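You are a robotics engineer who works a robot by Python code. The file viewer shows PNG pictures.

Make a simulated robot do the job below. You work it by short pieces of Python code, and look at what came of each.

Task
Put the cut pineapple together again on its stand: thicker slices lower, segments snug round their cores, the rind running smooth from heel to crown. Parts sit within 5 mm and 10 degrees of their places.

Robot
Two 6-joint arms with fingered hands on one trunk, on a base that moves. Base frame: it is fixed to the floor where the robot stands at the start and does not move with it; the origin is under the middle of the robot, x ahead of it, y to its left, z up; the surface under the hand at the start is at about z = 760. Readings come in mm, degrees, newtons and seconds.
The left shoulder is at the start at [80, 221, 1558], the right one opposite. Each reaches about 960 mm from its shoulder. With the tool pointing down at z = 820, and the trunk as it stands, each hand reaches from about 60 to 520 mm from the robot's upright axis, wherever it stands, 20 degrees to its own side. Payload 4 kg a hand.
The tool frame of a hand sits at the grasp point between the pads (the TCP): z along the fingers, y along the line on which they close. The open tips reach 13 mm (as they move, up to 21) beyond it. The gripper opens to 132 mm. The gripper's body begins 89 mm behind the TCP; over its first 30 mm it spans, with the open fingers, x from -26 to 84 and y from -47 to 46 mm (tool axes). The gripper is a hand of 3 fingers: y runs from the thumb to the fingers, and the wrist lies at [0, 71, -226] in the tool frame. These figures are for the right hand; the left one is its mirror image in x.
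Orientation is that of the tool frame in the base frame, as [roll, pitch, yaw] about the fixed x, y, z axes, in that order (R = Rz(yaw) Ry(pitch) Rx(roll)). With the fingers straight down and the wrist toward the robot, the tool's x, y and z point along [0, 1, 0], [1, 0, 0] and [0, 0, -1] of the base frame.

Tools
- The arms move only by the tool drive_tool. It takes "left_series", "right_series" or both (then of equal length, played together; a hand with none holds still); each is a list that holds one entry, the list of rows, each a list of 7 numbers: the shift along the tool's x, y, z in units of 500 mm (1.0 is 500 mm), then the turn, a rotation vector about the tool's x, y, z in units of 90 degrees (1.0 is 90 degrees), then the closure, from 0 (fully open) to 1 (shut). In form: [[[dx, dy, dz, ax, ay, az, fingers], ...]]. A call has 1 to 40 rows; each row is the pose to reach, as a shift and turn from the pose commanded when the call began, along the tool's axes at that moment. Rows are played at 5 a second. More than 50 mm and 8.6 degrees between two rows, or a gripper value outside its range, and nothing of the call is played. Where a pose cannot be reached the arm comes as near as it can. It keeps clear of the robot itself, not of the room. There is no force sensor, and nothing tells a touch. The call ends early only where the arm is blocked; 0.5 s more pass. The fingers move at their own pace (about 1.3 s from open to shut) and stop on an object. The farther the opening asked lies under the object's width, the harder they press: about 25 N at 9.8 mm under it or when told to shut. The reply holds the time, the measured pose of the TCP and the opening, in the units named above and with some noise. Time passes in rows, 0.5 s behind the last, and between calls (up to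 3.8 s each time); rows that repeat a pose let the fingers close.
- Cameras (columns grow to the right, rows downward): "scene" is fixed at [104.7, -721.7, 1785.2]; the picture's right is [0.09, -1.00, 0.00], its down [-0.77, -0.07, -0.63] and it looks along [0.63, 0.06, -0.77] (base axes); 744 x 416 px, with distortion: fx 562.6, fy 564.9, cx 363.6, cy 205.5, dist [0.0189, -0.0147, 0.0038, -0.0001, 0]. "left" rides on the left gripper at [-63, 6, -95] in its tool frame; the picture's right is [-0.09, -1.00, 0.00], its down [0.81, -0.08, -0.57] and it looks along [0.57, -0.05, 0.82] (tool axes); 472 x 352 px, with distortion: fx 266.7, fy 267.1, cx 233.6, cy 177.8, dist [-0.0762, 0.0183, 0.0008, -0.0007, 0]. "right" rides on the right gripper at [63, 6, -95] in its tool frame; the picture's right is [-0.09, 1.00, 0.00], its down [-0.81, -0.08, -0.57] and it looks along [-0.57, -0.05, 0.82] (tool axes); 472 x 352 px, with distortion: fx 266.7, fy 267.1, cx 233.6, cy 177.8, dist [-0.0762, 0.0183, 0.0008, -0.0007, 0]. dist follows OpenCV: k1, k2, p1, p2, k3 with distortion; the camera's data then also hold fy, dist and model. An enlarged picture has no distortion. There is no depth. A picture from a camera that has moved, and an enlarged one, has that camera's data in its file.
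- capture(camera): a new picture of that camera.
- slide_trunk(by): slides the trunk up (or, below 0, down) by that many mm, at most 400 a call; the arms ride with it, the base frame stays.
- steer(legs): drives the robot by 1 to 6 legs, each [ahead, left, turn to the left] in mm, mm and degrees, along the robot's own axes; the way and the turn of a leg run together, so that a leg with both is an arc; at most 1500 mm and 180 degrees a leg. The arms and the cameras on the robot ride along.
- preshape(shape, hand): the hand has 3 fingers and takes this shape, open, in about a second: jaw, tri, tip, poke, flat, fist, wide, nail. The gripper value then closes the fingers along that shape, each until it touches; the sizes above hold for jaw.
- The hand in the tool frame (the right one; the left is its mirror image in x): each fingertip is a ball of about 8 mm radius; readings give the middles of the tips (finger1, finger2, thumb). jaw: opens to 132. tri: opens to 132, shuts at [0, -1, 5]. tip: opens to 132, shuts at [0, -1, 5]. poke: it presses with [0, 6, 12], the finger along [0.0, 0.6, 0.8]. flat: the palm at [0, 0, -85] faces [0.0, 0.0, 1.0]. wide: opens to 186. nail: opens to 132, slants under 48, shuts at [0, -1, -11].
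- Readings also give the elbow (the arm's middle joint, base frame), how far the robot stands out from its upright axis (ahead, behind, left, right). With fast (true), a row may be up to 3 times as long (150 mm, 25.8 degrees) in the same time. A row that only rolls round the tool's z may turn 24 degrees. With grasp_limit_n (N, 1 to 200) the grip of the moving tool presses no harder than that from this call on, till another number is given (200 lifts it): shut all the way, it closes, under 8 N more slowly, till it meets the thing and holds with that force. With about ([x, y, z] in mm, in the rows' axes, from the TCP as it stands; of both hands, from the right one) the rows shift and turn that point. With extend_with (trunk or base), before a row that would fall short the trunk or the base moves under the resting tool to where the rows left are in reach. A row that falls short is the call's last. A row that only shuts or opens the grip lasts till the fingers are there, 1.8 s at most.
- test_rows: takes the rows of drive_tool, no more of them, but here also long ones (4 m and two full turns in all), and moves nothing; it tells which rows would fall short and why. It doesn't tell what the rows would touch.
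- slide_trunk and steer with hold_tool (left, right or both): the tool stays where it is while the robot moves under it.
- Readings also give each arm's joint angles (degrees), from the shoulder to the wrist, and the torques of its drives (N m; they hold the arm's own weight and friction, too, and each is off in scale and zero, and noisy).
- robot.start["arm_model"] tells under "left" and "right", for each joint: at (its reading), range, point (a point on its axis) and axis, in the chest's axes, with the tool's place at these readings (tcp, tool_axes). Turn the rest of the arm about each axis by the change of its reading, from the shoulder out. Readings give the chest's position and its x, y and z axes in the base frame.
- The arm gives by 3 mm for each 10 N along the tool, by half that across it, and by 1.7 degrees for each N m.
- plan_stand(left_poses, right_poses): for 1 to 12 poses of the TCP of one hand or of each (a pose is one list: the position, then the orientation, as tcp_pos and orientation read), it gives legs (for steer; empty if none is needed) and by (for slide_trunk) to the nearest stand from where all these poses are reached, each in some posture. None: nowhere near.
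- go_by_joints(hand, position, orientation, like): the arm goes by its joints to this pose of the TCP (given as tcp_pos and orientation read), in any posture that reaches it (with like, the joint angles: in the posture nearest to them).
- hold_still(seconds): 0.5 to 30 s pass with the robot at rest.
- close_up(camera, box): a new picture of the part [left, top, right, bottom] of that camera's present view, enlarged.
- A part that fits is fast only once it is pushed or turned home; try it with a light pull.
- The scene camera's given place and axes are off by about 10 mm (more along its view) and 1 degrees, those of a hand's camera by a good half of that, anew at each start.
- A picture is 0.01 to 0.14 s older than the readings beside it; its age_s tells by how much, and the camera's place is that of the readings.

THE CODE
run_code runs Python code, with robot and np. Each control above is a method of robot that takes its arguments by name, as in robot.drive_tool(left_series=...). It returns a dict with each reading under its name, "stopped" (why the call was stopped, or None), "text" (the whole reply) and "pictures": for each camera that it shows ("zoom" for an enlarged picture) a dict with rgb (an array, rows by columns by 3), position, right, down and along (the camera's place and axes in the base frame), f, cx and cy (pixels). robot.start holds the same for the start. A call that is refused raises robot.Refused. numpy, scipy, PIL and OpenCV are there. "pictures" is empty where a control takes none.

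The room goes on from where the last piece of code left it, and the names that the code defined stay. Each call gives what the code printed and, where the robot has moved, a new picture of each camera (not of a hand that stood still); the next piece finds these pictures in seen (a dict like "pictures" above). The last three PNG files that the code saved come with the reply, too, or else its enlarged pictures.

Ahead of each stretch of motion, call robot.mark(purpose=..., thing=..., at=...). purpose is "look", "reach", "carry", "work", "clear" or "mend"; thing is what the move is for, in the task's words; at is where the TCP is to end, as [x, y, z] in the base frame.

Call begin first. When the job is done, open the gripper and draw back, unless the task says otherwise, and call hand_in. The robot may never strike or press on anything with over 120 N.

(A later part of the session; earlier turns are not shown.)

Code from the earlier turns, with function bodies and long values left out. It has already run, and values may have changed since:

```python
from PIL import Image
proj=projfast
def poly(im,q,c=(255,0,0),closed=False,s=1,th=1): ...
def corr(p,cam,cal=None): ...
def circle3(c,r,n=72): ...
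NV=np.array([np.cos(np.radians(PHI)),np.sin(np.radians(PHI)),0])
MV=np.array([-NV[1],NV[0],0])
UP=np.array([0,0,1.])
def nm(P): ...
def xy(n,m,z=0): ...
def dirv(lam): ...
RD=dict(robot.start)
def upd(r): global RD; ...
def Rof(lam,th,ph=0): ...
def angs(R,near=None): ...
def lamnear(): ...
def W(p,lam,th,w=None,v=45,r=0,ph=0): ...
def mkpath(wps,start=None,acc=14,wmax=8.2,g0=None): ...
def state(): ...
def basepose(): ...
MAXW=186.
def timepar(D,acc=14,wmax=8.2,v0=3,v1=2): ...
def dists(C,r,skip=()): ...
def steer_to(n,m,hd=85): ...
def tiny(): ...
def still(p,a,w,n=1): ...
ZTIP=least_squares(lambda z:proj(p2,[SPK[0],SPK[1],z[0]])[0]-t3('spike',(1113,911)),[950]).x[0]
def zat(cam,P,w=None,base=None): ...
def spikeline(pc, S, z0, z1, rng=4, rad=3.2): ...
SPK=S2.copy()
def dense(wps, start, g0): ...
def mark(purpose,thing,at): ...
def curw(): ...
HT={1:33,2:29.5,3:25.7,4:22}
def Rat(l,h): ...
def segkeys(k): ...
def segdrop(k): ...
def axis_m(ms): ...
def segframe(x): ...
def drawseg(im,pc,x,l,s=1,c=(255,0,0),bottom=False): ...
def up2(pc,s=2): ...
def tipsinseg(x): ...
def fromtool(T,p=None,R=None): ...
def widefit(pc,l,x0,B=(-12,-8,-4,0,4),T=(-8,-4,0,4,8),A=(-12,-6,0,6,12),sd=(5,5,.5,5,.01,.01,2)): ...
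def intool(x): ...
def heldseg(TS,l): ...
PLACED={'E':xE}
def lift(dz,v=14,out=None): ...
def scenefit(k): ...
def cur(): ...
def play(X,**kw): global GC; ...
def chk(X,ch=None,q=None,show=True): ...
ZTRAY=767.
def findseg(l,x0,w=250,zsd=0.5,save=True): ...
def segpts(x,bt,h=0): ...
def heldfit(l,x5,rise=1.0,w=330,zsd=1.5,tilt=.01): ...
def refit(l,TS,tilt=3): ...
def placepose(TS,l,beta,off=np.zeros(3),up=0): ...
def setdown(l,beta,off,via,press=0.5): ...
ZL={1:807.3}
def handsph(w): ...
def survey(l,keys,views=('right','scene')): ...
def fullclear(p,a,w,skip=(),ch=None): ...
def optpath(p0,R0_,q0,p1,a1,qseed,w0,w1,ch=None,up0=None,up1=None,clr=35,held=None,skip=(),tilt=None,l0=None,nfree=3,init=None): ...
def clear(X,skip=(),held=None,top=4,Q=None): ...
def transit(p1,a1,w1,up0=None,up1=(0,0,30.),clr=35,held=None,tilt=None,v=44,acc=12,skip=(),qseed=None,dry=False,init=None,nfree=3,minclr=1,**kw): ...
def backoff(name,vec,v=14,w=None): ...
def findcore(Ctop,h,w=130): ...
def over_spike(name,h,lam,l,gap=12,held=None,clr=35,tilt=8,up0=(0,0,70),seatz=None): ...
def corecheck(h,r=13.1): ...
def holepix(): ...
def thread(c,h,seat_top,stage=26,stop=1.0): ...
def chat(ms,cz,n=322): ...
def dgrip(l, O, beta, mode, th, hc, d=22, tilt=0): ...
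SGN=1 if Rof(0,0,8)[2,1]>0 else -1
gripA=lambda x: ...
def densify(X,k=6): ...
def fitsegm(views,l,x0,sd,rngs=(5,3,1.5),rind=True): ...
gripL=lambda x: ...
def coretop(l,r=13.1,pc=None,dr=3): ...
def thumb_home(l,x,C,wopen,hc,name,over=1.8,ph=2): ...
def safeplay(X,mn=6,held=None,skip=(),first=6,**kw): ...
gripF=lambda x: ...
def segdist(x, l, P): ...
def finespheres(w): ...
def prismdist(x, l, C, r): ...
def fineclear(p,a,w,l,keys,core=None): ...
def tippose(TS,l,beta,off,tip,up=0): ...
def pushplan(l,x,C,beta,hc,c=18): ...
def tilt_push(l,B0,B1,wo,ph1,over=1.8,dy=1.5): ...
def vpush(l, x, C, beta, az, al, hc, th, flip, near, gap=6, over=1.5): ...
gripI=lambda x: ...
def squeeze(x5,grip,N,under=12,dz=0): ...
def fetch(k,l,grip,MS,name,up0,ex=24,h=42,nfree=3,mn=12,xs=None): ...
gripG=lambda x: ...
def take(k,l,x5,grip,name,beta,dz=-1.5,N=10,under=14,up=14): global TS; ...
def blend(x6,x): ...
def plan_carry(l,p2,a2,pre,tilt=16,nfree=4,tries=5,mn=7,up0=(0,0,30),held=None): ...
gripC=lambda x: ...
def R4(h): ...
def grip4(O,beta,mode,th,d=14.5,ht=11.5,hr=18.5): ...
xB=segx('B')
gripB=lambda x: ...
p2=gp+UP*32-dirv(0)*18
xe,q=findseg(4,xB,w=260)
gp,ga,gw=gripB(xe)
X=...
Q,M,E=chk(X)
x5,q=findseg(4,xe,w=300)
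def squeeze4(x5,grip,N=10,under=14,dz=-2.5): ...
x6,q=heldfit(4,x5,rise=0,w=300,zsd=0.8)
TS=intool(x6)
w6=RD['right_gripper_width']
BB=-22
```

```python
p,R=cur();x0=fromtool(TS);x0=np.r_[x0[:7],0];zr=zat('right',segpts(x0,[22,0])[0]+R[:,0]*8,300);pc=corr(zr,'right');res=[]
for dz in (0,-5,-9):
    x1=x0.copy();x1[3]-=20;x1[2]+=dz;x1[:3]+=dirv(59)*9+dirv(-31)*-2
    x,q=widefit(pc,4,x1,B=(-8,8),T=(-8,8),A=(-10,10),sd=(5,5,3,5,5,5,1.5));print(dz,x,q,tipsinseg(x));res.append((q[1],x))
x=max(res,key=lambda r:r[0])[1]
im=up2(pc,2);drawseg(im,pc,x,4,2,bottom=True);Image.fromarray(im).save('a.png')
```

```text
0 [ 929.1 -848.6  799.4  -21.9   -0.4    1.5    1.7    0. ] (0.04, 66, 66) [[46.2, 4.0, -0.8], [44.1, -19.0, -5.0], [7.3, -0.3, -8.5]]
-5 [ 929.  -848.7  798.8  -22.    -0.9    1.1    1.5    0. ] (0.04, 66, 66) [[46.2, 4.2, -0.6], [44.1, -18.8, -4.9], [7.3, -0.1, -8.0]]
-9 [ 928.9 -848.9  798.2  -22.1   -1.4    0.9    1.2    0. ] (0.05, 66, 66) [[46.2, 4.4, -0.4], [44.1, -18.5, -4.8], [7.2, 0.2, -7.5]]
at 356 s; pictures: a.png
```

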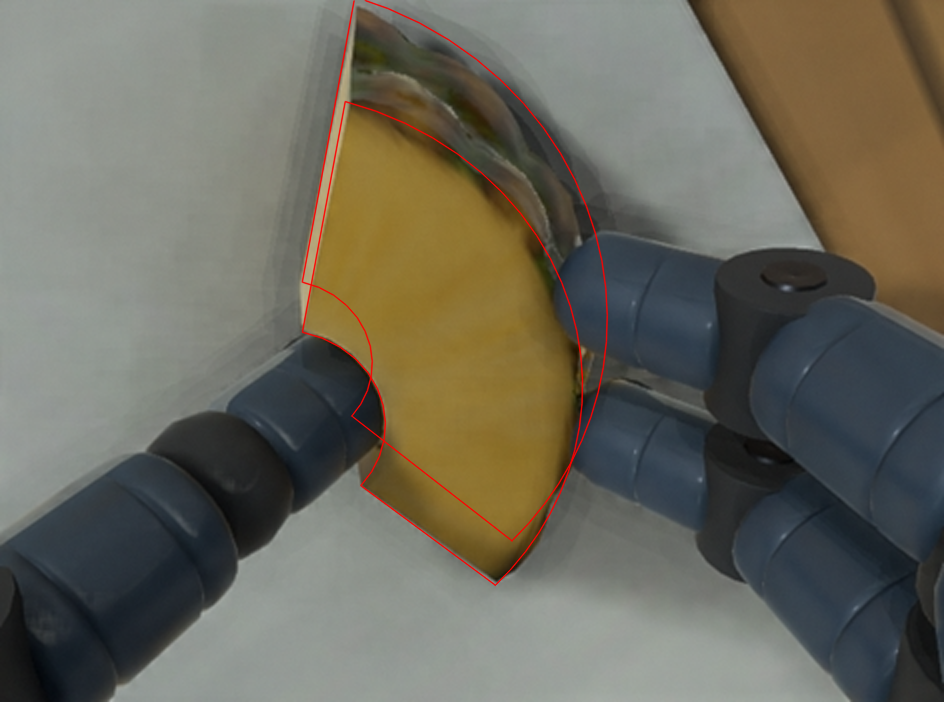

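```python
xh=res[0][1].copy();xh[4:6]=[0,0.5];TS=intool(xh);LOFF=81;PLACED.pop('tmp',None)
def spikeclear(p,a,w):
    S=np.vstack([finespheres(w),handsph(w)[18:]]);return round(float(dists(p+S[:,:3]@Rof(*a).T,S[:,3])['spike'].min()+1),1)
for o,de in ((17,-50),(18,-50),(17,-58),(19,-48)):
    off=dirv(BB+de)*o;p1,a1=placepose(TS,4,BB,off);R1=Rof(*a1);print(o,de,nm(p1),a1,'CoM %.1f'%np.linalg.norm(off+dirv(BB)*28),[spikeclear(p1+UP*h,a1,27) for h in (0,10,20,35)],[spikeclear(p1+UP*h,a1,41) for h in (0,10,20,35)])
for cz in (1450,1475): print(cz,[(ms,[fullclear(p1+UP*h,a1,27,ch=chat(ms,cz))[1:] for h in (0,30)]) for ms in (-450,-400,-350,-300)])
```

```text
17 -50 [1072.8  -80.9  915.4] [ 59.2  -9.7 -11.3] CoM 41.0 [0.3, 0.3, 0.3, 0.3] [0.0, 0.0, 0.0, 0.0]
18 -50 [1073.1  -81.9  915.4] [ 59.2  -9.7 -11.3] CoM 41.9 [1.1, 1.1, 1.1, 1.1] [0.7, 0.7, 0.7, 0.7]
17 -58 [1070.5  -81.5  915.4] [ 59.2  -9.7 -11.3] CoM 39.7 [1.8, 1.8, 1.8, 1.8] [1.5, 1.5, 1.5, 1.5]
19 -48 [1074.   -82.6  915.4] [ 59.2  -9.7 -11.3] CoM 43.1 [1.4, 1.4, 1.4, 1.4] [0.9, 0.9, 0.9, 0.9]
1450 [(-450, [(684, 20.0), (671, 15.0)]), (-400, [(662, 14.0), (649, 10.0)]), (-350, [(643, 10.0), (629, 6.0)]), (-300, [(628, 6.0), (614, 2.0)])]
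1475 [(-450, [(695, 25.0), (682, 19.0)]), (-400, [(674, 18.0), (660, 14.0)]), (-350, [(655, 14.0), (641, 9.0)]), (-300, [(640, 9.0), (625, 5.0)])]
at 356 s; pictures: none, as the robot has not moved
```

```python
offB=dirv(BB-54)*19.5;p1,a1=placepose(TS,4,BB,offB);print(spikeclear(p1,a1,27),np.linalg.norm(offB+dirv(BB)*28))
p,R=cur();a=np.array(angs(R,lamnear()));mark('carry','top slice segment',p1)
X=mkpath([W(p+UP*12-dirv(0)*20,*a[:2],ph=a[2],v=12,r=10),W(p+UP*14-dirv(0)*52+dirv(90)*10,*a[:2],ph=a[2],v=18)])
MS=-430;d=xy(323,axis_m(MS))-np.r_[basepose()[0],0];Y=np.array([np.r_[X[-1,:3]+UP*t,X[-1,3:]] for t in np.linspace(0,60,10)]+[np.r_[X[-1,:3]+UP*60+d*t,X[-1,3:]] for t in np.linspace(0,1,30)]);assert clear(Y,held=heldseg(TS,4))>25
safeplay(X,8);x,q,pc=refit(4,TS);assert RD['right_gripper_width']>26 and q[1]>55
upd(robot.slide_trunk(by=60));steer_to(323,axis_m(MS));x,q,pc=refit(4,TS);state()
pre=dirv(BB-70)*12+UP*12;p2,a2=placepose(TS,4,BB,offB+pre*[1,1,0],pre[2]);X=plan_carry(4,p2,a2,pre,tilt=12,nfree=3,tries=2,mn=7,up0=(*(dirv(90)[:2]*25),15))
```

```text
3.1 42.49837050409557
   clear table:28@0/33 sill:52@11/28 J4:54@0/16 J2:59@0/16
plan rows 5 margins [ 16.  88.  49. 142.   3. 144.] err 0.0 elbow 61 lowz 801
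   clear sill:16@0/28 table:21@0/12 J4:54@24/16 J2:59@24/16 wall:64@0/28
   clear sill:22@0/28
t 357.9 nmz [1066.6 -620.3  811.8] ang [ 59.3 -10.2 -11.3] w 26.4 off [-0.3 -0.1  0.5] []
in hand change (tool) [ 0.3 -0.3  0.3] yaw,pitch,roll [-0.3 -0.8  1.7] now tilt [-0.8  2.3] sq 1.2 (0.05, 66, 66)
base [ 322.3 -494.4] 84.9 t 361.9 None []
in hand change (tool) [ 0.3 -0.3  0.4] yaw,pitch,roll [-0.4 -0.8  2. ] now tilt [-0.9  2.3] sq 1.3 (0.05, 66, 66)
t 361.9 tcp [ 940.5 -664.3  871.3] nm [1066.5 -434.3] ang [ 58.8 -10.  -11.5] w 26.4 q [  90.   22.   69.   22. -112.   28.] chest [ 326.  -492.6 1473.7] stopped None
plan rows 13 margins [ 18.  87.  50. 135.   4. 113.] err 0.0 elbow 66 lowz 870
   clear stack2:12@12/30 spike:13@12/14 sill:37@4/28 stack:38@12/29
   1068,-427,873 59/-10/-12 | 1081,-387,870 58/-11/-12 | 1087,-314,878 58/-10/-12 | 1087,-245,911 59/-10/-11 | 1091,-172,934 59/-10/-11 | 1079,-115,935 59/-10/-11 | 1072,-96,927 59/-10/-11
   clear stack2:12@72/30 spike:13@72/14 sill:37@23/28 stack:38@72/29
plan rows 13 margins [ 18.  87.  50. 135.   4. 113.] err 0.0 elbow 66 lowz 870
   clear stack2:12@12/30 spike:13@12/14 sill:37@4/28 stack:38@12/29
   1068,-427,873 59/-10/-12 | 1081,-387,870 58/-11/-12 | 1087,-314,878 58/-10/-12 | 1087,-245,911 59/-10/-11 | 1091,-172,934 59/-10/-11 | 1079,-115,935 59/-10/-11 | 1072,-96,927 59/-10/-11
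   clear stack2:12@72/30 spike:13@72/14 sill:37@23/28 stack:38@72/29
at 362 s; pictures: scene, right, left, a.png
```

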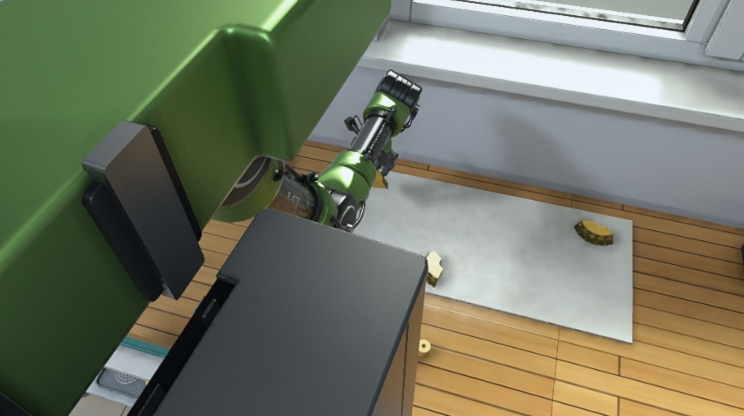

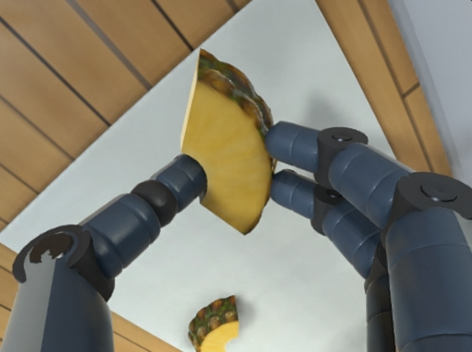

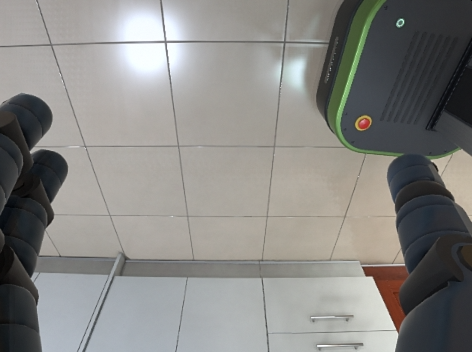

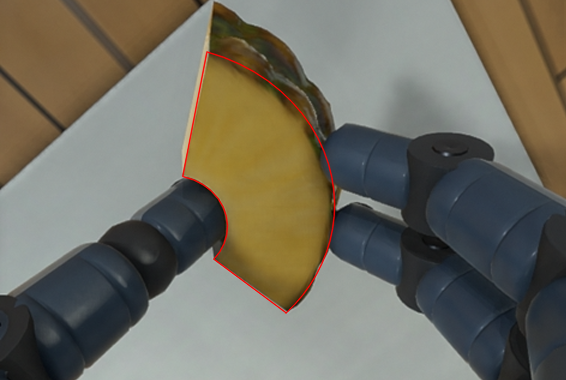

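```python
safeplay(X,8,held=heldseg(TS,4))
x,q,pc=refit(4,TS);pc2=corr(zat('right',SPK+[0,0,905],330),'right');dc=coretop(3)
print('spike',np.array(spikeline(pc2,SPK,900,925)[:2]))
im=up2(pc2,1.5);drawseg(im,pc2,x,4,1.5);poly(im,proj(pc2,circle3(SPK+[0,0,ZL[4]],13.1)),(0,0,255),s=1.5);poly(im,proj(pc2,[SPK+[0,0,895],SPK+[0,0,ZTIP]]),(0,0,255),s=1.5);Image.fromarray(im).save('a.png')
```

```text
plan rows 13 margins [ 18.  87.  50. 135.   4. 113.] err 0.0 elbow 66 lowz 870
   clear stack2:12@72/30 spike:13@72/14 sill:37@23/28 stack:38@72/29 wall:86@42/28
   clear spike:13@11/14
t 365.0 nmz [1071.4  -95.8  926.9] ang [ 59.2  -9.8 -11.4] w 26.4 off [-0.5  0.  -0.5] []
in hand change (tool) [ 0.9 -0.4 -0.2] yaw,pitch,roll [ 0.9 -0.5 -1.4] now tilt [-0.6 -1.3] sq 1.6 (0.1, 59, 66)
core top - SPK [-0.3  0.9] inliers 103 120
spike [0.7 5.9]
at 365 s; pictures: scene, right, b.png, a.png
```

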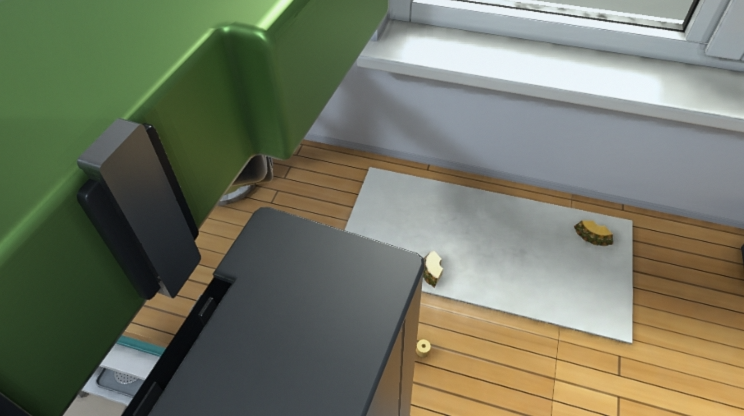

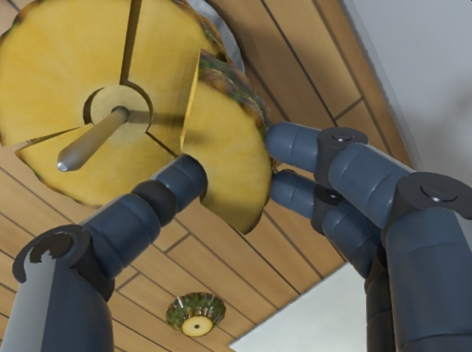

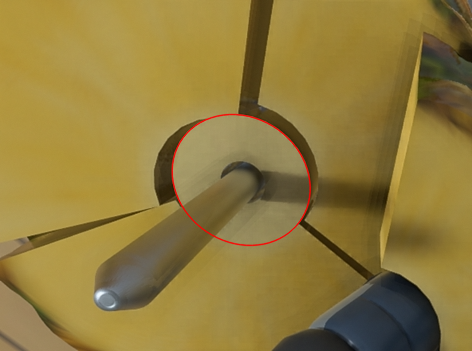

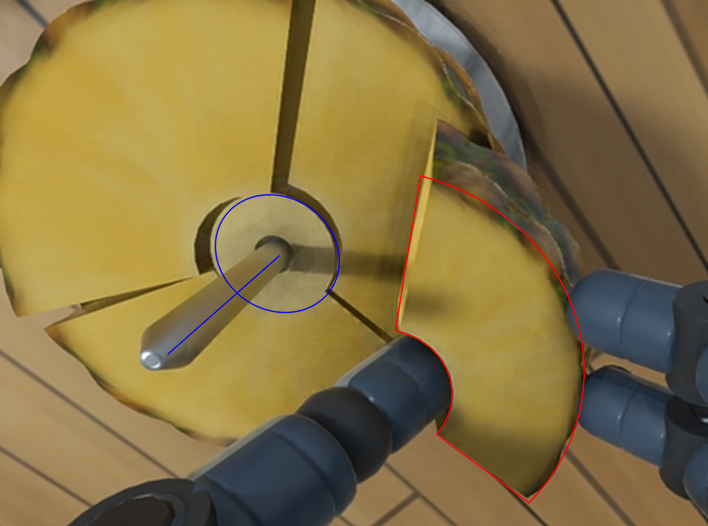

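```python
setdown(4,BB,offB+dc*.5,dirv(BB-70)*3+UP*4,press=-1.4)
x,q,pc=refit(4,TS);print(x[:3]-SPK,x[3],RD['right_gripper_width']);PLACED['B']=x.copy();PLACED['B'][4:]=0;PLACED['B'][2]=ZL[5]
p,R=cur();a=np.array(angs(R,lamnear()));e=-dirv(59);mark('clear','top slice segment',p+UP*30+e*10)
X=np.vstack([still(p+UP*.5,a,36,1),still(p+UP*1.2,a,42,1),timepar(dense([W(p+UP*14+e*1.5,*a[:2],ph=a[2],v=8,r=5),W(p+UP*30+e*10,*a[:2],ph=a[2],v=12)],np.r_[p+UP*1.2,a],1-42/MAXW),acc=8)])
for s in X: print(spikeclear(s[:3],s[3:6],(1-s[6])*MAXW),fineclear(s[:3],s[3:6],(1-s[6])*MAXW,4,'B')['B'],end=' | ')
Q,M,E=chk(X);assert E.max()<1;play(X)
pcs=survey(4,['B'],views=('right',))
```

```text
plan rows 4 margins [ 52.  85.  46. 135.  20. 113.] err 0.1 elbow 211 lowz 917
t 366.4 nmz [1072.4  -83.8  917.3] ang [ 59.3  -9.7 -11.4] w 26.5 off [ 0.3 -0.5  0.5] []
in hand change (tool) [ 1.3 -0.7 -0.5] yaw,pitch,roll [-0.3 -1.1 -2.6] now tilt [-1.1 -2.6] sq 1.6 (0.1, 59, 66)
[  0.7 -18.2 919.9] -22.277961177641664 26.5
2.8 -2.3 | 2.7 -2.4 | 3.4 -1.9 | 4.8 2.5 | 10.0 7.0 | 12.7 12.3 | plan rows 6 margins [ 52.  85.  46. 134.  15. 110.] err 0.0 elbow 208 lowz 918
t 369.1 nmz [1067.3  -92.4  946.7] ang [ 59.3  -9.7 -11.4] w 42.8 off [ 0.  -0.1 -0.6] []
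B out 11.6 side -15.7 top 918.3 beta -22.5 CoM off 19.5 (0.17, 61, 66)
at 369 s; pictures: scene, right, a.png
```

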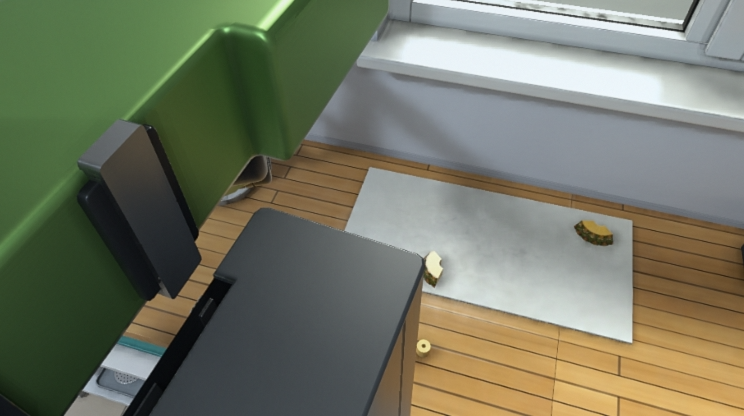

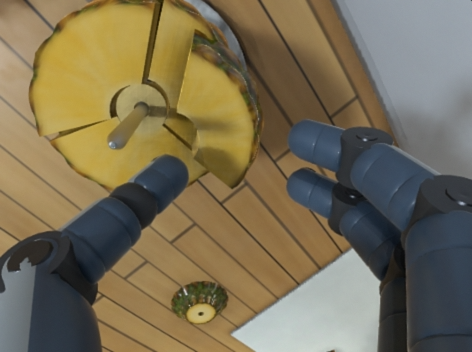

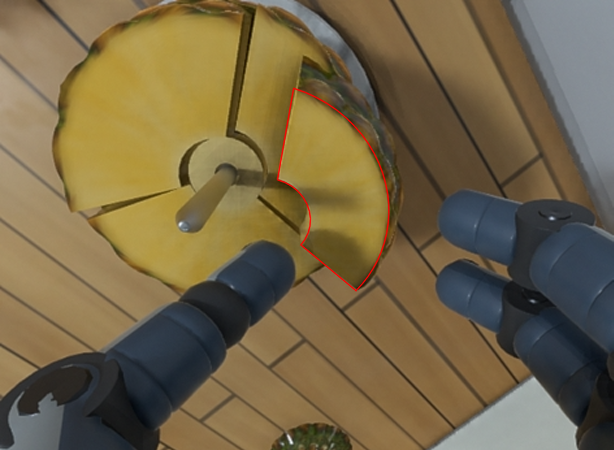

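```python
def rgrip(O,beta,gam,th,ht=11.5,hr=17.5):
    u=dirv(beta+gam);s=np.radians(29);Rb=R4(hr)+8*np.cos(s);far=np.sqrt(Rb**2-144)-5.5;dz=hr+8*np.sin(s)-ht
    tilt=np.degrees(np.arctan2(dz,far));w=np.hypot(dz,far)-17;a=np.array([beta+gam+90,th,tilt*SGN]);R=Rof(*a)
    a[0]-=(np.degrees(np.arctan2(R[:,1]@MV,R[:,1]@NV))-(beta+gam)+180)%360-180;R=Rof(*a)
    return O+ht*UP+u*5.5-R@np.array([0,-(w/2+9),4]),a,w
def prismdist(x,l,C,r):
    x=x.copy();x[4:]=0;B=(C-x[:3])@segframe(x);rad=np.hypot(B[:,0],B[:,1]);h=np.clip(B[:,2]+HT[l],0,HT[l]);ang=np.abs(np.degrees(np.arctan2(B[:,1],B[:,0])));Ro=R4(h) if l==4 else Rat(l,h)
    al=rad*np.cos(np.radians(ang-59));pe=rad*np.sin(np.radians(ang-59));dseg=np.hypot(al-np.clip(al,13.3,Ro),pe);din=np.maximum(rad-Ro,13.3-rad)
    dh=np.where(ang>59,dseg,np.where(din>0,din,np.maximum(din,-dseg)));dz=B[:,2]
    return np.hypot(np.maximum(dh,0),np.maximum(dz,0))+np.minimum(np.maximum(dh,dz),0)-r
O4=SPK+[0,0,ZL[4]];rows=[]
for gam,th in ((-25,10),(-30,12),(-35,10),(-20,14)):
  for o,de in ((15,35),(16,25),(17,15),(14,45)):
    off=dirv(218+de)*o;p,a,w=rgrip(O4+off,218,gam,th);R=Rof(*a)
    PLACED['D']=np.r_[(O4+off)[:2],ZL[5],218,0,0,0,0];s='D g%d th%d o%d de%d lam%.0f w%.0f CoM%.0f spike %.1f B %.1f/%.1f'%(gam,th,o,de,a[0],w,np.linalg.norm(off+dirv(218)*28),spikeclear(p,a,w-4),fineclear(p,a,w-4,4,'B')['B'],fineclear(p+R[:,1]*2.5+UP*1.5,a,w+9,4,'B')['B'])
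    off=dirv(98+de)*o;p,a,w=rgrip(O4+off,98,gam,th);R=Rof(*a)
    print(s,'| J spike %.1f D %.1f/%.1f'%(spikeclear(p,a,w-4),fineclear(p,a,w-4,4,'BD')['D'],fineclear(p+R[:,1]*2.5+UP*1.5,a,w+9,4,'BD')['D']))
PLACED.pop('D');print(a)
```

```text
D g-25 th10 o15 de35 lam281 w28 CoM41 spike 3.1 B -1.6/-0.8 | J spike 2.8 D -0.6/0.3
D g-25 th10 o16 de25 lam281 w28 CoM43 spike 2.6 B -0.0/1.0 | J spike 2.3 D 1.9/3.1
D g-25 th10 o17 de15 lam281 w28 CoM45 spike 1.7 B 1.7/2.9 | J spike 1.4 D 4.3/5.7
D g-25 th10 o14 de45 lam281 w28 CoM39 spike 3.0 B -3.5/-2.9 | J spike 2.8 D -3.3/-2.7
D g-30 th12 o15 de35 lam275 w28 CoM41 spike 4.0 B -1.1/-0.1 | J spike 3.7 D -0.5/0.5
D g-30 th12 o16 de25 lam275 w28 CoM43 spike 3.8 B 0.8/1.8 | J spike 3.5 D 2.1/3.3
D g-30 th12 o17 de15 lam275 w28 CoM45 spike 3.1 B 2.4/3.6 | J spike 2.8 D 4.2/5.7
D g-30 th12 o14 de45 lam275 w28 CoM39 spike 3.6 B -2.9/-2.2 | J spike 3.3 D -3.2/-2.6
D g-35 th10 o15 de35 lam271 w28 CoM41 spike 4.0 B -0.8/0.2 | J spike 3.7 D -0.2/0.8
D g-35 th10 o16 de25 lam271 w28 CoM43 spike 4.0 B 1.2/2.3 | J spike 3.7 D 2.4/3.6
D g-35 th10 o17 de15 lam271 w28 CoM45 spike 3.4 B 3.0/4.1 | J spike 3.1 D 4.6/6.0
D g-35 th10 o14 de45 lam271 w28 CoM39 spike 3.5 B -2.5/-1.8 | J spike 3.2 D -2.9/-2.3
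D g-20 th14 o15 de35 lam285 w28 CoM41 spike 3.4 B -1.9/-1.1 | J spike 3.1 D -1.0/-0.1
D g-20 th14 o16 de25 lam285 w28 CoM43 spike 2.8 B -0.4/0.7 | J spike 2.5 D 1.5/2.7
D g-20 th14 o17 de15 lam285 w28 CoM45 spike 1.8 B 1.2/2.5 | J spike 1.6 D 3.8/5.3
D g-20 th14 o14 de45 lam285 w28 CoM39 spike 3.4 B -3.8/-3.1 | J spike 3.1 D -3.7/-3.0
[164.9  14.  -12.7]
at 369 s; pictures: none, as the robot has not moved
```

```python
gripD=lambda x:rgrip(np.r_[x[:2],ZTRAY],x[3],-33,12)
xs,q=scenefit('D');gp,ga,gw=gripD(xs);print(nm(gp),ga,gw,[(ms,[fullclear(gp+UP*h,ga,gw+20,skip=segkeys('D'),ch=chat(ms,1474)) for h in (0,40)]) for ms in (-800,-830)])
pJ,aJ,wJ=rgrip(O4+dirv(120)*16.3,98,-33,12);print(aJ,[(ms,[fullclear(pJ+UP*h,aJ,wJ,ch=chat(ms,1474))[1:] for h in (0,30)]) for ms in (-430,-400,-370,-340,-100,0)])
MS=-815;d=xy(323,axis_m(MS))-np.r_[basepose()[0],0]
X=transit(gp+[0,0,42]-d,ga,gw+20,up0=(*(dirv(250)[:2]*28),6),up1=None,clr=30,nfree=4,dry=True);clear(densify(X)[6:])
Y=np.array([np.r_[gp+[0,0,42]-d*t,ga,X[-1,6]] for t in np.linspace(1,0,60)]);clear(Y,top=4);tiny()
```

```text
scene check D (0.11, 66, 66) [ 0.2 -0.1  0.   0.2]
[1124.6 -914.3  787.3] [217.4  12.  -12.7] 27.85295196886254 [(-800, [([(57, 'sill', 28), (65, 'wall', 16), (294, 'J0', 10)], 705, 8.0), ([(46, 'sill', 28), (65, 'wall', 16), (303, 'J0', 8)], 680, 8.0)]), (-830, [([(57, 'sill', 28), (65, 'wall', 16), (294, 'J0', 10)], 700, 11.0), ([(46, 'sill', 28), (65, 'wall', 16), (303, 'J0', 8)], 675, 11.0)])]
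[152.3  12.  -12.7] [(-430, [(728,), (715,)]), (-400, [(710, 13.0), (696, 6.0)]), (-370, [(692, 8.0), (678, 3.0)]), (-340, [(675, 6.0), (661, 1.0)]), (-100, [(580, 6.0), (564, 1.0)]), (0, [(567, 11.0), (550, 7.0)])]
plan rows 24 margins [ 10.  88.  51. 135.   4.  40.] err 0.1 elbow 39 lowz 829
   clear spike:15@0/14 B0:15@0/12 B2:17@0/12 B1:25@0/12
   1067,-96,950 61/-10/-12 | 1090,-118,973 84/-11/-19 | 1118,-209,928 116/-6/-27 | 1120,-317,879 146/2/-28 | 1125,-406,865 177/8/-24 | 1124,-507,832 208/12/-16
   clear spike:15@0/14 B0:15@0/12 B2:17@0/12 B1:25@0/12
   clear D0:21@58/12 D2:21@53/12 D4:22@53/12 D1:26@59/12
at 369 s; pictures: none.png
```

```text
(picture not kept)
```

```python
mark('reach','top slice segment',gp);safeplay(X,12);steer_to(323,axis_m(MS));print(gp-cur()[0])
xe,q=findseg(4,xs);Image.open('a.png').save('b.png');assert q[1]>48 and np.linalg.norm((xe-xs)[:2])<6
def descend4(xe,grip,ex=18,up=2.0):
    gp,ga,gw=grip(xe);p,R=cur();PLACED['tmp']=xe.copy();PLACED['tmp'][2]=789
    X=mkpath([W(gp+UP*24,*ga[:2],ph=ga[2],w=gw+ex,v=14,r=8),W(gp+UP*up,*ga[:2],ph=ga[2],v=8)]);Q,M,E=chk(X)
    c=min(fineclear(s[:3],s[3:6],(1-s[6])*MAXW,4,['tmp'])['tmp'] for s in densify(X));PLACED.pop('tmp');print('gap to segment',c);assert E.max()<1 and c>2.5;play(X)
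descend4(xe,gripD,20)
x5,q=findseg(4,xe,w=300);print(tipsinseg(x5));print(gripD(x5)[0]-cur()[0],gripD(x5)[1])
```

```text
plan rows 24 margins [ 10.  88.  51. 135.   4.  40.] err 0.1 elbow 39 lowz 829
   clear spike:15@0/14 B0:15@0/12 B2:17@0/12 B1:25@0/12 B4:25@0/12
   clear spike:19@0/14
t 374.2 nmz [1125.8 -534.   829.4] ang [217.3  11.8 -12.7] w 48.5 off [ 0.3 -0.2  0.1] []
base [ 322.3 -875.4] 85.4 t 377.1 None []
[ -2.6  -5.7 -42.8]
seg [  899.6 -1167.2   789.7   163.1] (0.1, 65, 66) moved [-2.   1.6  0.7  0.1]
plan rows 5 margins [ 10.  93.  38. 151.  64.  41.] err 0.0 elbow 35 lowz 789
gap to segment 5.5
t 378.6 nmz [1122.2 -912.9  789.2] ang [217.7  11.9 -12.6] w 48.5 off [ 0.   0.3 -0. ] []
seg [  899.3 -1167.9   789.9   163. ] (0.1, 66, 66) moved [-0.3 -0.7  0.2 -0.1]
[[56.9, -23.6, -1.0], [43.3, -43.0, 4.1], [-3.4, 1.1, -11.1]]
[-0.3 -1.  -2. ] [217.3  12.  -12.7]
at 379 s; pictures: scene, right, left, b.png, a.png
```

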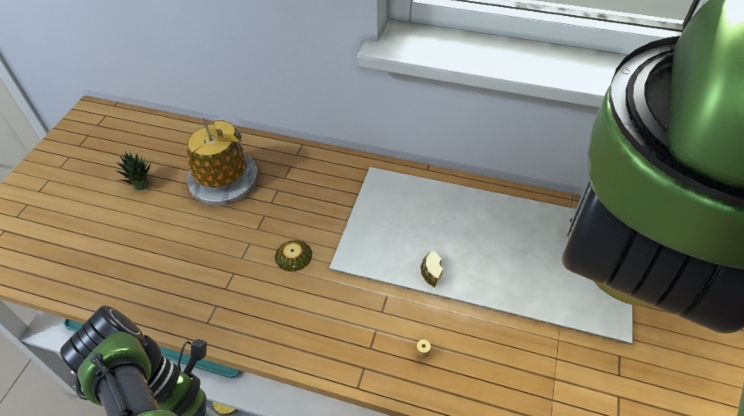

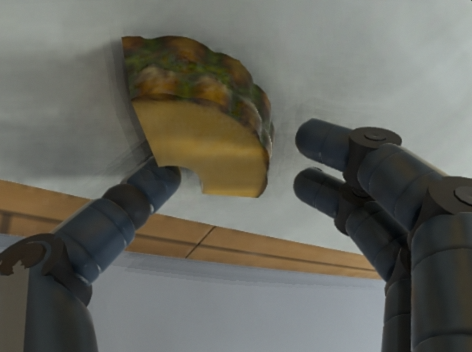

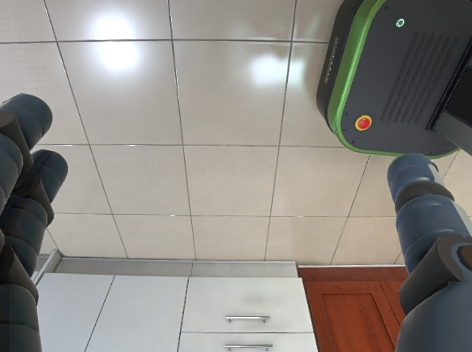

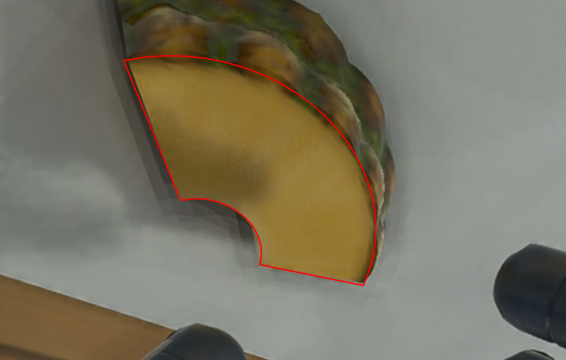

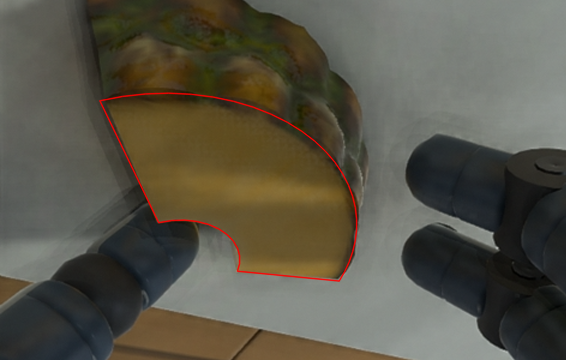

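```python
def take4(k,x5,grip,beta):
    global TS
    squeeze4(x5,grip,dz=-2.2)
    x6,q=heldfit(4,x5,rise=0,w=300,zsd=0.8);TS=intool(x6);w6=RD['right_gripper_width'];segdrop(k);Image.open('a.png').save('b.png');z6=cur()[0][2]
    assert abs(x6[3]-x5[3])<8 and np.linalg.norm((x6-x5)[:2])<3.5,'moved in closing'
    mark('carry','top slice segment',placepose(TS,4,beta)[0]);play(lift(10,v=8))
    x,q,pc=refit(4,TS);print(RD['right_fingertips'],w6,RD['right_gripper_width'],tipsinseg(x));return x6,x,z6
BD=218;LOFF=54
x6,x,z6=take4('D',x5,gripD,BD)
```

```text
shift [-0.3 -1.  -0. ] gw 27.9
t 380.8 nmz [1122.6 -914.1  786.9] ang [217.3  11.8 -12.7] w 25.9 off [ 0.3 -0.3 -0.1] []
[[11.4, 19.6, 4.8], [-12.6, 19.5, 4.7], [-0.8, -20.9, 2.5]]
held [  898.7 -1168.1   789.3   161.2     0.      0.      1. ] (0.08, 64, 66) moved along x 0.6 y -0.1 up -0.7 yaw -1.8 tips [[45.7, -15.8, -5.1], [32.5, -35.2, -0.1], [5.1, -4.5, -9.1]]
t 381.8 nmz [1122.1 -914.3  797. ] ang [217.3  11.8 -12.6] w 25.5 off [-0.5 -0.   0.1] []
in hand change (tool) [ 0.1  0.2 -0.6] yaw,pitch,roll [-0.6  1.8  1. ] now tilt [1.8 1. ] sq 0.8 (0.04, 66, 66)
[[12.2, 19.8, 3.4], [-12.6, 19.5, 4.7], [0.6, -19.8, 3.3]] 25.9 25.5 [[46.3, -14.5, -2.7], [32.7, -35.0, 1.0], [7.0, -4.4, -10.2]]
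at 382 s; pictures: scene, right, b.png, a.png
```

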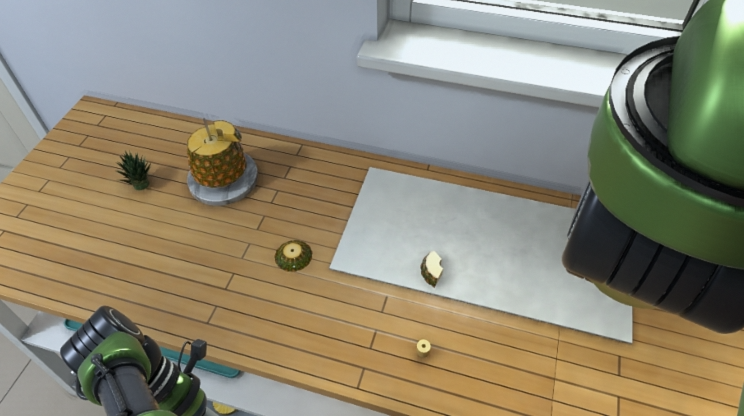

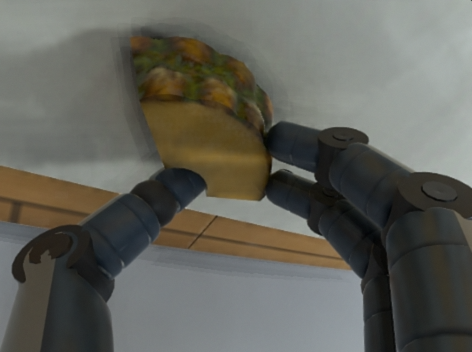

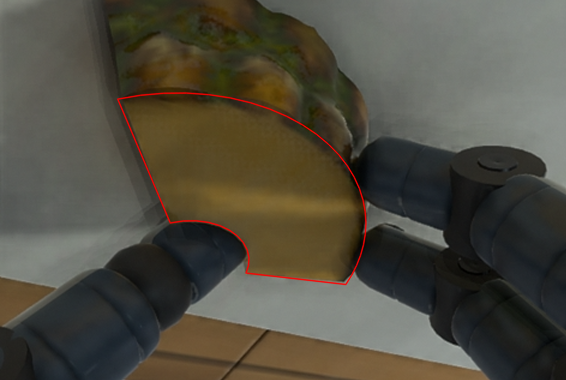

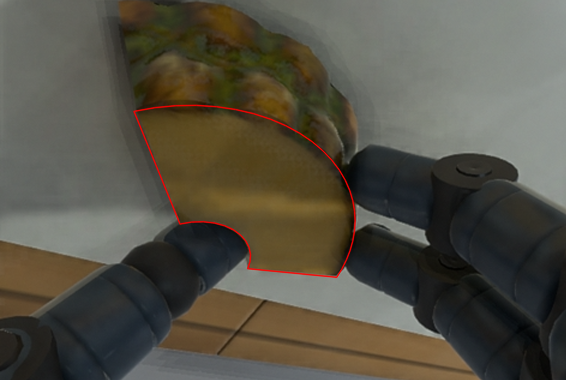

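```python
y=x6.copy();y[2]+=cur()[0][2]-z6;y[4:6]=x[4:6]*.5;y[3]=x[3];TS=intool(y)
offD=dirv(BD+22)*16.3;p1,a1=placepose(TS,4,BD,offD);print(nm(p1),a1,spikeclear(p1,a1,25.5),fineclear(p1,a1,25.5,4,'B'))
play(lift(24,v=14));MS=-420;steer_to(323,axis_m(MS));x,q,pc=refit(4,TS);assert RD['right_gripper_width']>24 and q[1]>55
pre=dirv(BD+25)*10+UP*14;p2,a2=placepose(TS,4,BD,offD+pre*[1,1,0],pre[2]);X=plan_carry(4,p2,a2,pre,tilt=12,nfree=3,tries=2,mn=5)
print([spikeclear(s[:3],s[3:6],25.5) for s in X[-6:]])
```

```text
[1011.1  -69.   915.6] [274.5  11.7 -13.7] 3.3 {'B': 0.2, 'core': -7.0, 'floor': 2.3, 'spike': 1.9}
t 382.7 nmz [1121.9 -914.3  821.1] ang [217.3  11.8 -12.6] w 25.5 off [-0.2  0.   0.1] []
base [ 320.8 -479.6] 85.6 t 386.3 None []
in hand change (tool) [ 0.5  0.4 -0.7] yaw,pitch,roll [-0.2  1.5  0.7] now tilt [2.4 1.2] sq 0.4 (0.06, 65, 66)
plan rows 16 margins [ 10.  83.  51. 152.  40.  24.] err 0.0 elbow 39 lowz 827
   clear B0:11@15/14 spike:12@15/14 B4:13@15/32 stack2:14@15/33
   1120,-511,827 218/12/-13 | 1114,-471,842 222/12/-12 | 1097,-399,858 231/12/-13 | 1078,-326,876 241/12/-13 | 1058,-257,906 250/12/-13 | 1030,-190,936 258/12/-13 | 1006,-121,948 268/12/-13 | 1005,-82,934 274/12/-14
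   clear B0:11@90/14 spike:12@90/14 B4:13@90/32 stack2:14@90/33
plan rows 16 margins [ 10.  83.  51. 152.  40.  24.] err 0.0 elbow 39 lowz 827
   clear B0:11@15/14 spike:12@15/14 B4:13@15/32 stack2:14@15/33
   1120,-511,827 218/12/-13 | 1114,-471,842 222/12/-12 | 1097,-399,857 231/12/-13 | 1079,-326,875 241/12/-13 | 1058,-256,904 250/12/-13 | 1032,-189,933 258/12/-13 | 1007,-121,946 268/12/-13 | 1005,-82,934 274/12/-14
   clear B0:11@90/14 spike:12@90/14 B4:13@90/32 stack2:14@90/33
[116.4, 91.3, 59.7, 32.6, 17.2, 12.4]
at 386 s; pictures: scene, right, left, a.png
```

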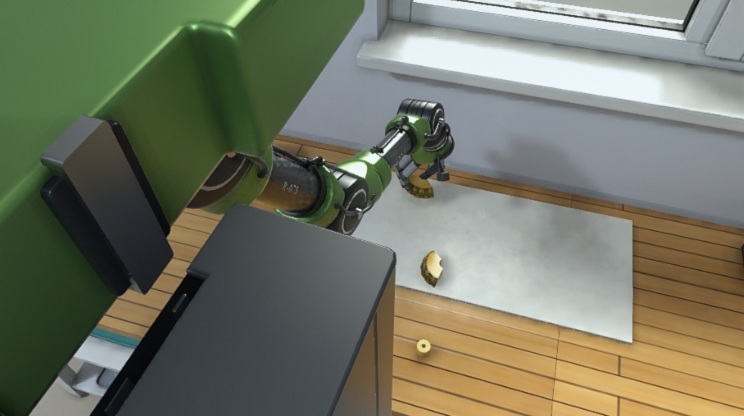

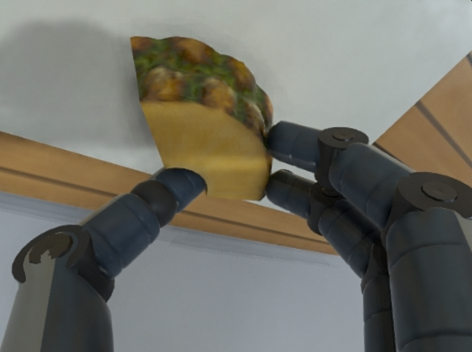

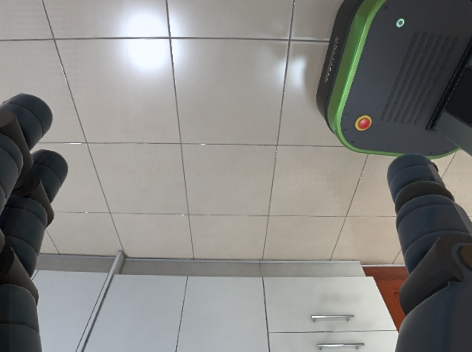

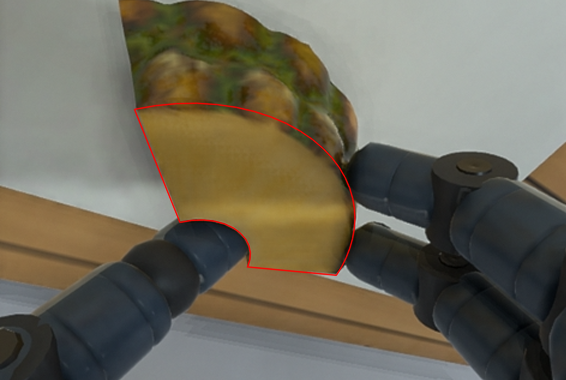

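```python
safeplay(X,8,held=heldseg(TS,4))
x,q,pc=refit(4,TS);pc2=corr(zat('right',SPK+[0,0,912],330),'right');print('spike',np.array(spikeline(pc2,SPK,925,950)[:2]))
yB,q=fitsegm([pc2],4,PLACED['B'],[2,2,.3,2,.01,.01,.01],rngs=(2.5,1.8,1.2));print('B',(yB-PLACED['B'])[:4],q)
im=up2(pc2,1.6);drawseg(im,pc2,x,4,1.6);drawseg(im,pc2,yB,4,1.6,(0,0,255));poly(im,proj(pc2,[SPK+[0,0,895],SPK+[0,0,ZTIP]]),(0,0,255),s=1.6);Image.fromarray(im).save('a.png')
for o,de in ((16.3,22),(17,17),(17.5,14),(17,12)):
    off=dirv(BD+de)*o;p1,a1=placepose(TS,4,BD,off);print(o,de,spikeclear(p1,a1,25.5),fineclear(p1,a1,25.5,4,'B')['B'],np.linalg.norm(off+dirv(BD)*28).round(1))
```

```text
plan rows 16 margins [ 10.  83.  51. 152.  40.  24.] err 0.0 elbow 39 lowz 827
   clear B0:11@90/14 spike:12@90/14 B4:13@90/32 stack2:14@90/33 B2:15@90/32
   clear B0:11@14/14
t 390.0 nmz [1006.   -76.9  930.3] ang [274.6  11.8 -13.6] w 25.6 off [-0.3  1.1  0.7] []
in hand change (tool) [ 0.4  0.2 -0.5] yaw,pitch,roll [-0.3  2.4 -0.1] now tilt [ 2.6 -0.2] sq 0.9 (0.06, 65, 66)
spike [0.1 5.2]
B [-0.3  0.1  0.8  1. ] (0.21, 55, 66)
16.3 22 3.3 0.2 43.5
17 17 3.1 1.2 44.5
17.5 14 3.0 1.7 45.2
17 12 2.2 1.5 44.8
at 390 s; pictures: scene, right, a.png
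```

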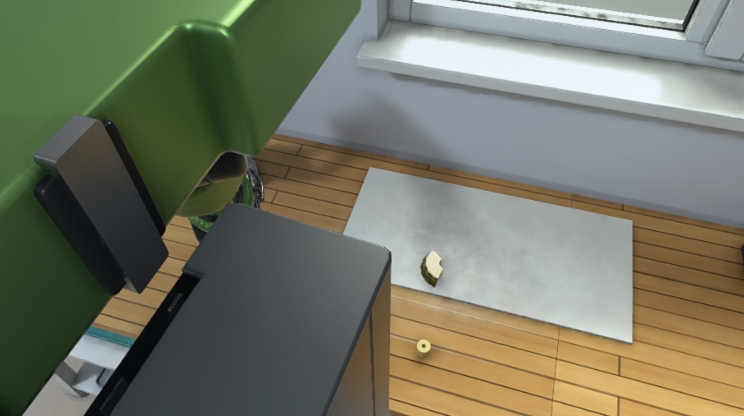

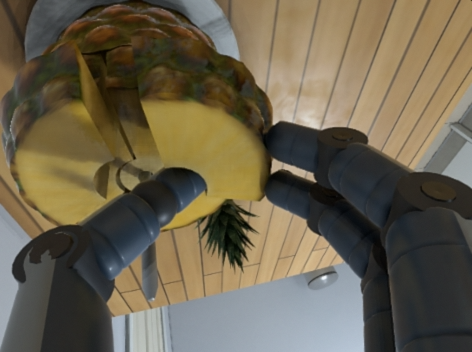

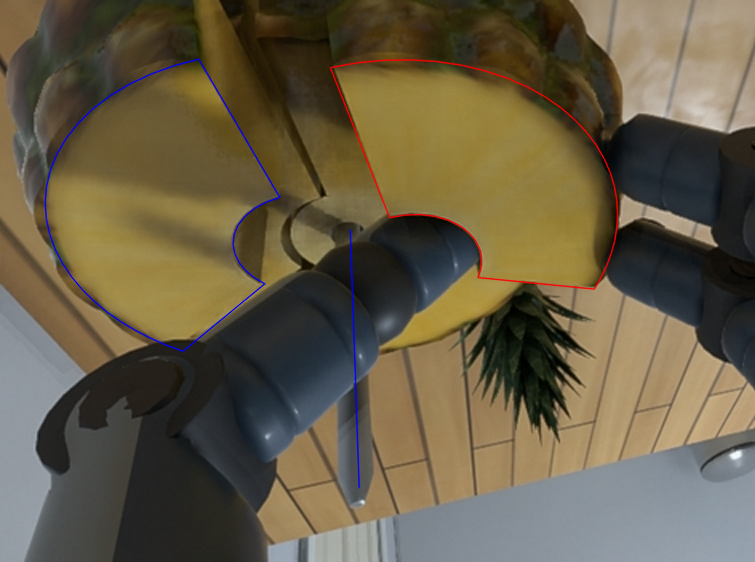

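```python
offD=dirv(BD+18)*16.8;setdown(4,BD,offD,dirv(BD)*2.5+UP*4,press=-0.2)
x,q,pc=refit(4,TS);print(x[:3]-SPK,x[3],RD['right_gripper_width']);PLACED['D']=x.copy();PLACED['D'][4:]=0;PLACED['D'][2]=ZL[5];PLACED['B'][2]=ZL[5]
def letgo4(keys,wo=38,ys=2.6,up=30,out=9):
    p,R=cur();a=np.array(angs(R,lamnear()));e=dirv(a[0]);y=R[:,1]*[1,1,0];q=p+y*ys+UP*1.3;mark('clear','top slice segment',q+UP*up+e*out);w=curw()
    X=np.vstack([still(p+y*ys*.4+UP*.5,a,(w+wo)/2),still(q,a,wo),timepar(dense([W(q+UP*14+e*1.0,*a[:2],ph=a[2],v=8,r=5),W(q+UP*up+e*out,*a[:2],ph=a[2],v=12)],np.r_[q,a],1-wo/MAXW),acc=8)])
    for s in X: f=fineclear(s[:3],s[3:6],(1-s[6])*MAXW,4,keys);print(spikeclear(s[:3],s[3:6],(1-s[6])*MAXW),[f[k] for k in keys],end=' | ')
    Q,M,E=chk(X);assert E.max()<1;play(X)
letgo4('BD')
pcs=survey(4,['D','B'],views=('right',))
```

```text
plan rows 4 margins [ 55.  91.  68. 160.  46.  24.] err 0.0 elbow 180 lowz 916
t 391.2 nmz [1010.1  -68.8  916. ] ang [274.6  11.8 -13.6] w 25.7 off [ 0.2 -0.   0.1] []
in hand change (tool) [ 0.2  0.3 -0.5] yaw,pitch,roll [-0.1  1.2  0.9] now tilt [1.3 0.9] sq 1.0 (0.06, 66, 66)
[-12.3 -11.7 918.4] -142.06111843162284 25.7
3.2 [2.6, -3.0] | 3.0 [2.3, 1.3] | 3.4 [5.4, 1.3] | 3.9 [9.6, 1.3] | 6.1 [14.0, 3.0] | 10.1 [17.5, 7.8] | 12.0 [19.7, 11.0] | plan rows 7 margins [ 54.  91.  68. 160.  42.  23.] err 0.1 elbow 179 lowz 916
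t 393.0 nmz [1008.8  -78.3  947. ] ang [274.5  11.8 -13.5] w 39.0 off [ 0.5 -0.3 -0.3] []
D out 17.5 side 4.8 top 918.6 beta -142.6 CoM off 18.1 (0.26, 57, 66)
B out 12.1 side -14.5 top 918.4 beta -23.1 CoM off 18.9 (0.15, 63, 66)
at 393 s; pictures: scene, right, a.png
```

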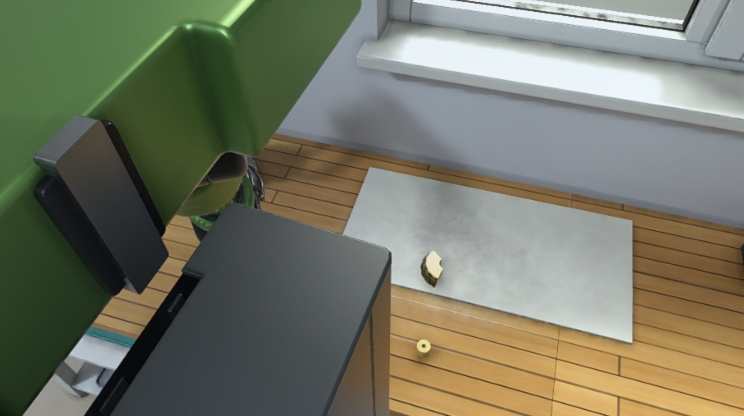

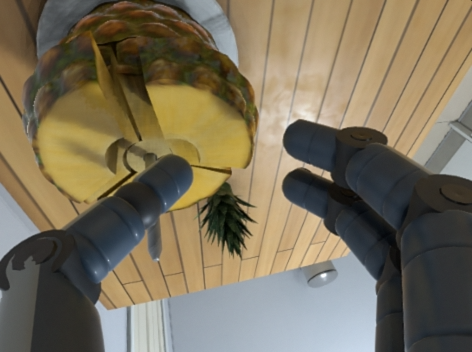

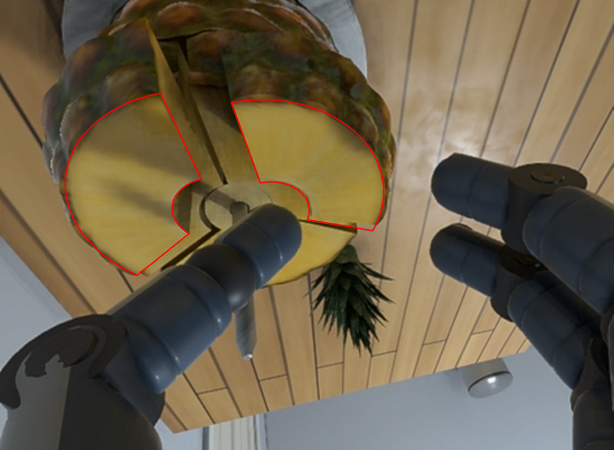

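```python
gripJ=lambda x:rgrip(np.r_[x[:2],ZTRAY],x[3],-33,12)
xs,q=scenefit('J');gp,ga,gw=gripJ(xs);MS=-510;print(nm(gp),ga,gw,[fullclear(gp+UP*h,ga,gw+20,skip=segkeys('J'),ch=chat(MS,1474)) for h in (0,40)])
d=xy(323,axis_m(MS))-np.r_[basepose()[0],0]
X=transit(gp+[0,0,42]-d,ga,gw+20,up0=(*(dirv(270)[:2]*28),6),up1=None,clr=30,nfree=3,dry=True)
Y=np.array([np.r_[gp+[0,0,42]-d*t,ga,X[-1,6]] for t in np.linspace(1,0,60)]);assert clear(Y,top=4)>15
mark('reach','top slice segment',gp);safeplay(X,11);steer_to(323,axis_m(MS));print(gp-cur()[0])
xe,q=findseg(4,xs);Image.open('a.png').save('b.png');assert q[1]>48 and np.linalg.norm((xe-xs)[:2])<6
descend4(xe,gripJ,20)
x5,q=findseg(4,xe,w=300);print(tipsinseg(x5));print(gripJ(x5)[0]-cur()[0],gripJ(x5)[1])
```

```text
scene check J (0.12, 66, 66) [0.2 0.2 0.  0.3]
[ 941.8 -603.2  787.3] [163.6  12.  -12.7] 27.85295196886254 [([(119, 'c4', 23), (209, 'cap', 4), (223, 'sill', 28)], 579, 11.0), ([(148, 'c4', 23), (219, 'sill', 28), (221, 'cap', 2)], 548, 11.0)]
plan rows 18 margins [ 11.  62.  47. 135.  32.  24.] err 0.0 elbow 63 lowz 829
   clear D0:14@0/12 spike:15@0/14 D1:15@0/12 D2:19@0/12
   1008,-82,951 273/12/-14 | 1000,-93,970 257/13/-14 | 997,-184,945 232/14/-15 | 975,-304,898 212/12/-15 | 956,-408,860 188/11/-14 | 951,-488,838 168/12/-13
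   clear J0:20@23/12 J2:20@23/12 J1:21@40/12 J4:23@29/12
plan rows 18 margins [ 11.  62.  47. 135.  32.  24.] err 0.0 elbow 63 lowz 829
   clear D0:14@0/12 spike:15@0/14 D1:15@0/12 D2:19@0/12 B0:22@0/12
   clear spike:17@0/14
t 396.9 nmz [ 938.8 -512.5  831.6] ang [163.6  11.9 -12.8] w 47.6 off [-1.1 -1.   2.4] []
base [ 321.3 -568.7] 85.0 t 398.9 None []
[  2.4   3.2 -44.7]
seg [ 769.7 -825.4  789.9  109.4] (0.11, 66, 66) moved [ 0.3 -0.3  0.9  0.1]
plan rows 5 margins [ 12.  63.  54. 135.  33.  94.] err 0.0 elbow 62 lowz 789
gap to segment 5.5
t 400.2 nmz [ 939.3 -603.9  787.4] ang [163.6  11.8 -12.5] w 47.6 off [-2.8  0.1 -1.9] []
seg [ 767.4 -823.9  789.6  109.4] (0.1, 64, 66) moved [-2.3  1.6 -0.3  0. ]
[[54.8, -22.4, -3.1], [41.0, -42.1, 2.0], [-4.7, 2.7, -12.9]]
[ 0.5  1.5 -0.1] [163.7  12.  -12.7]
at 400 s; pictures: scene, right, left, b.png, a.png
```

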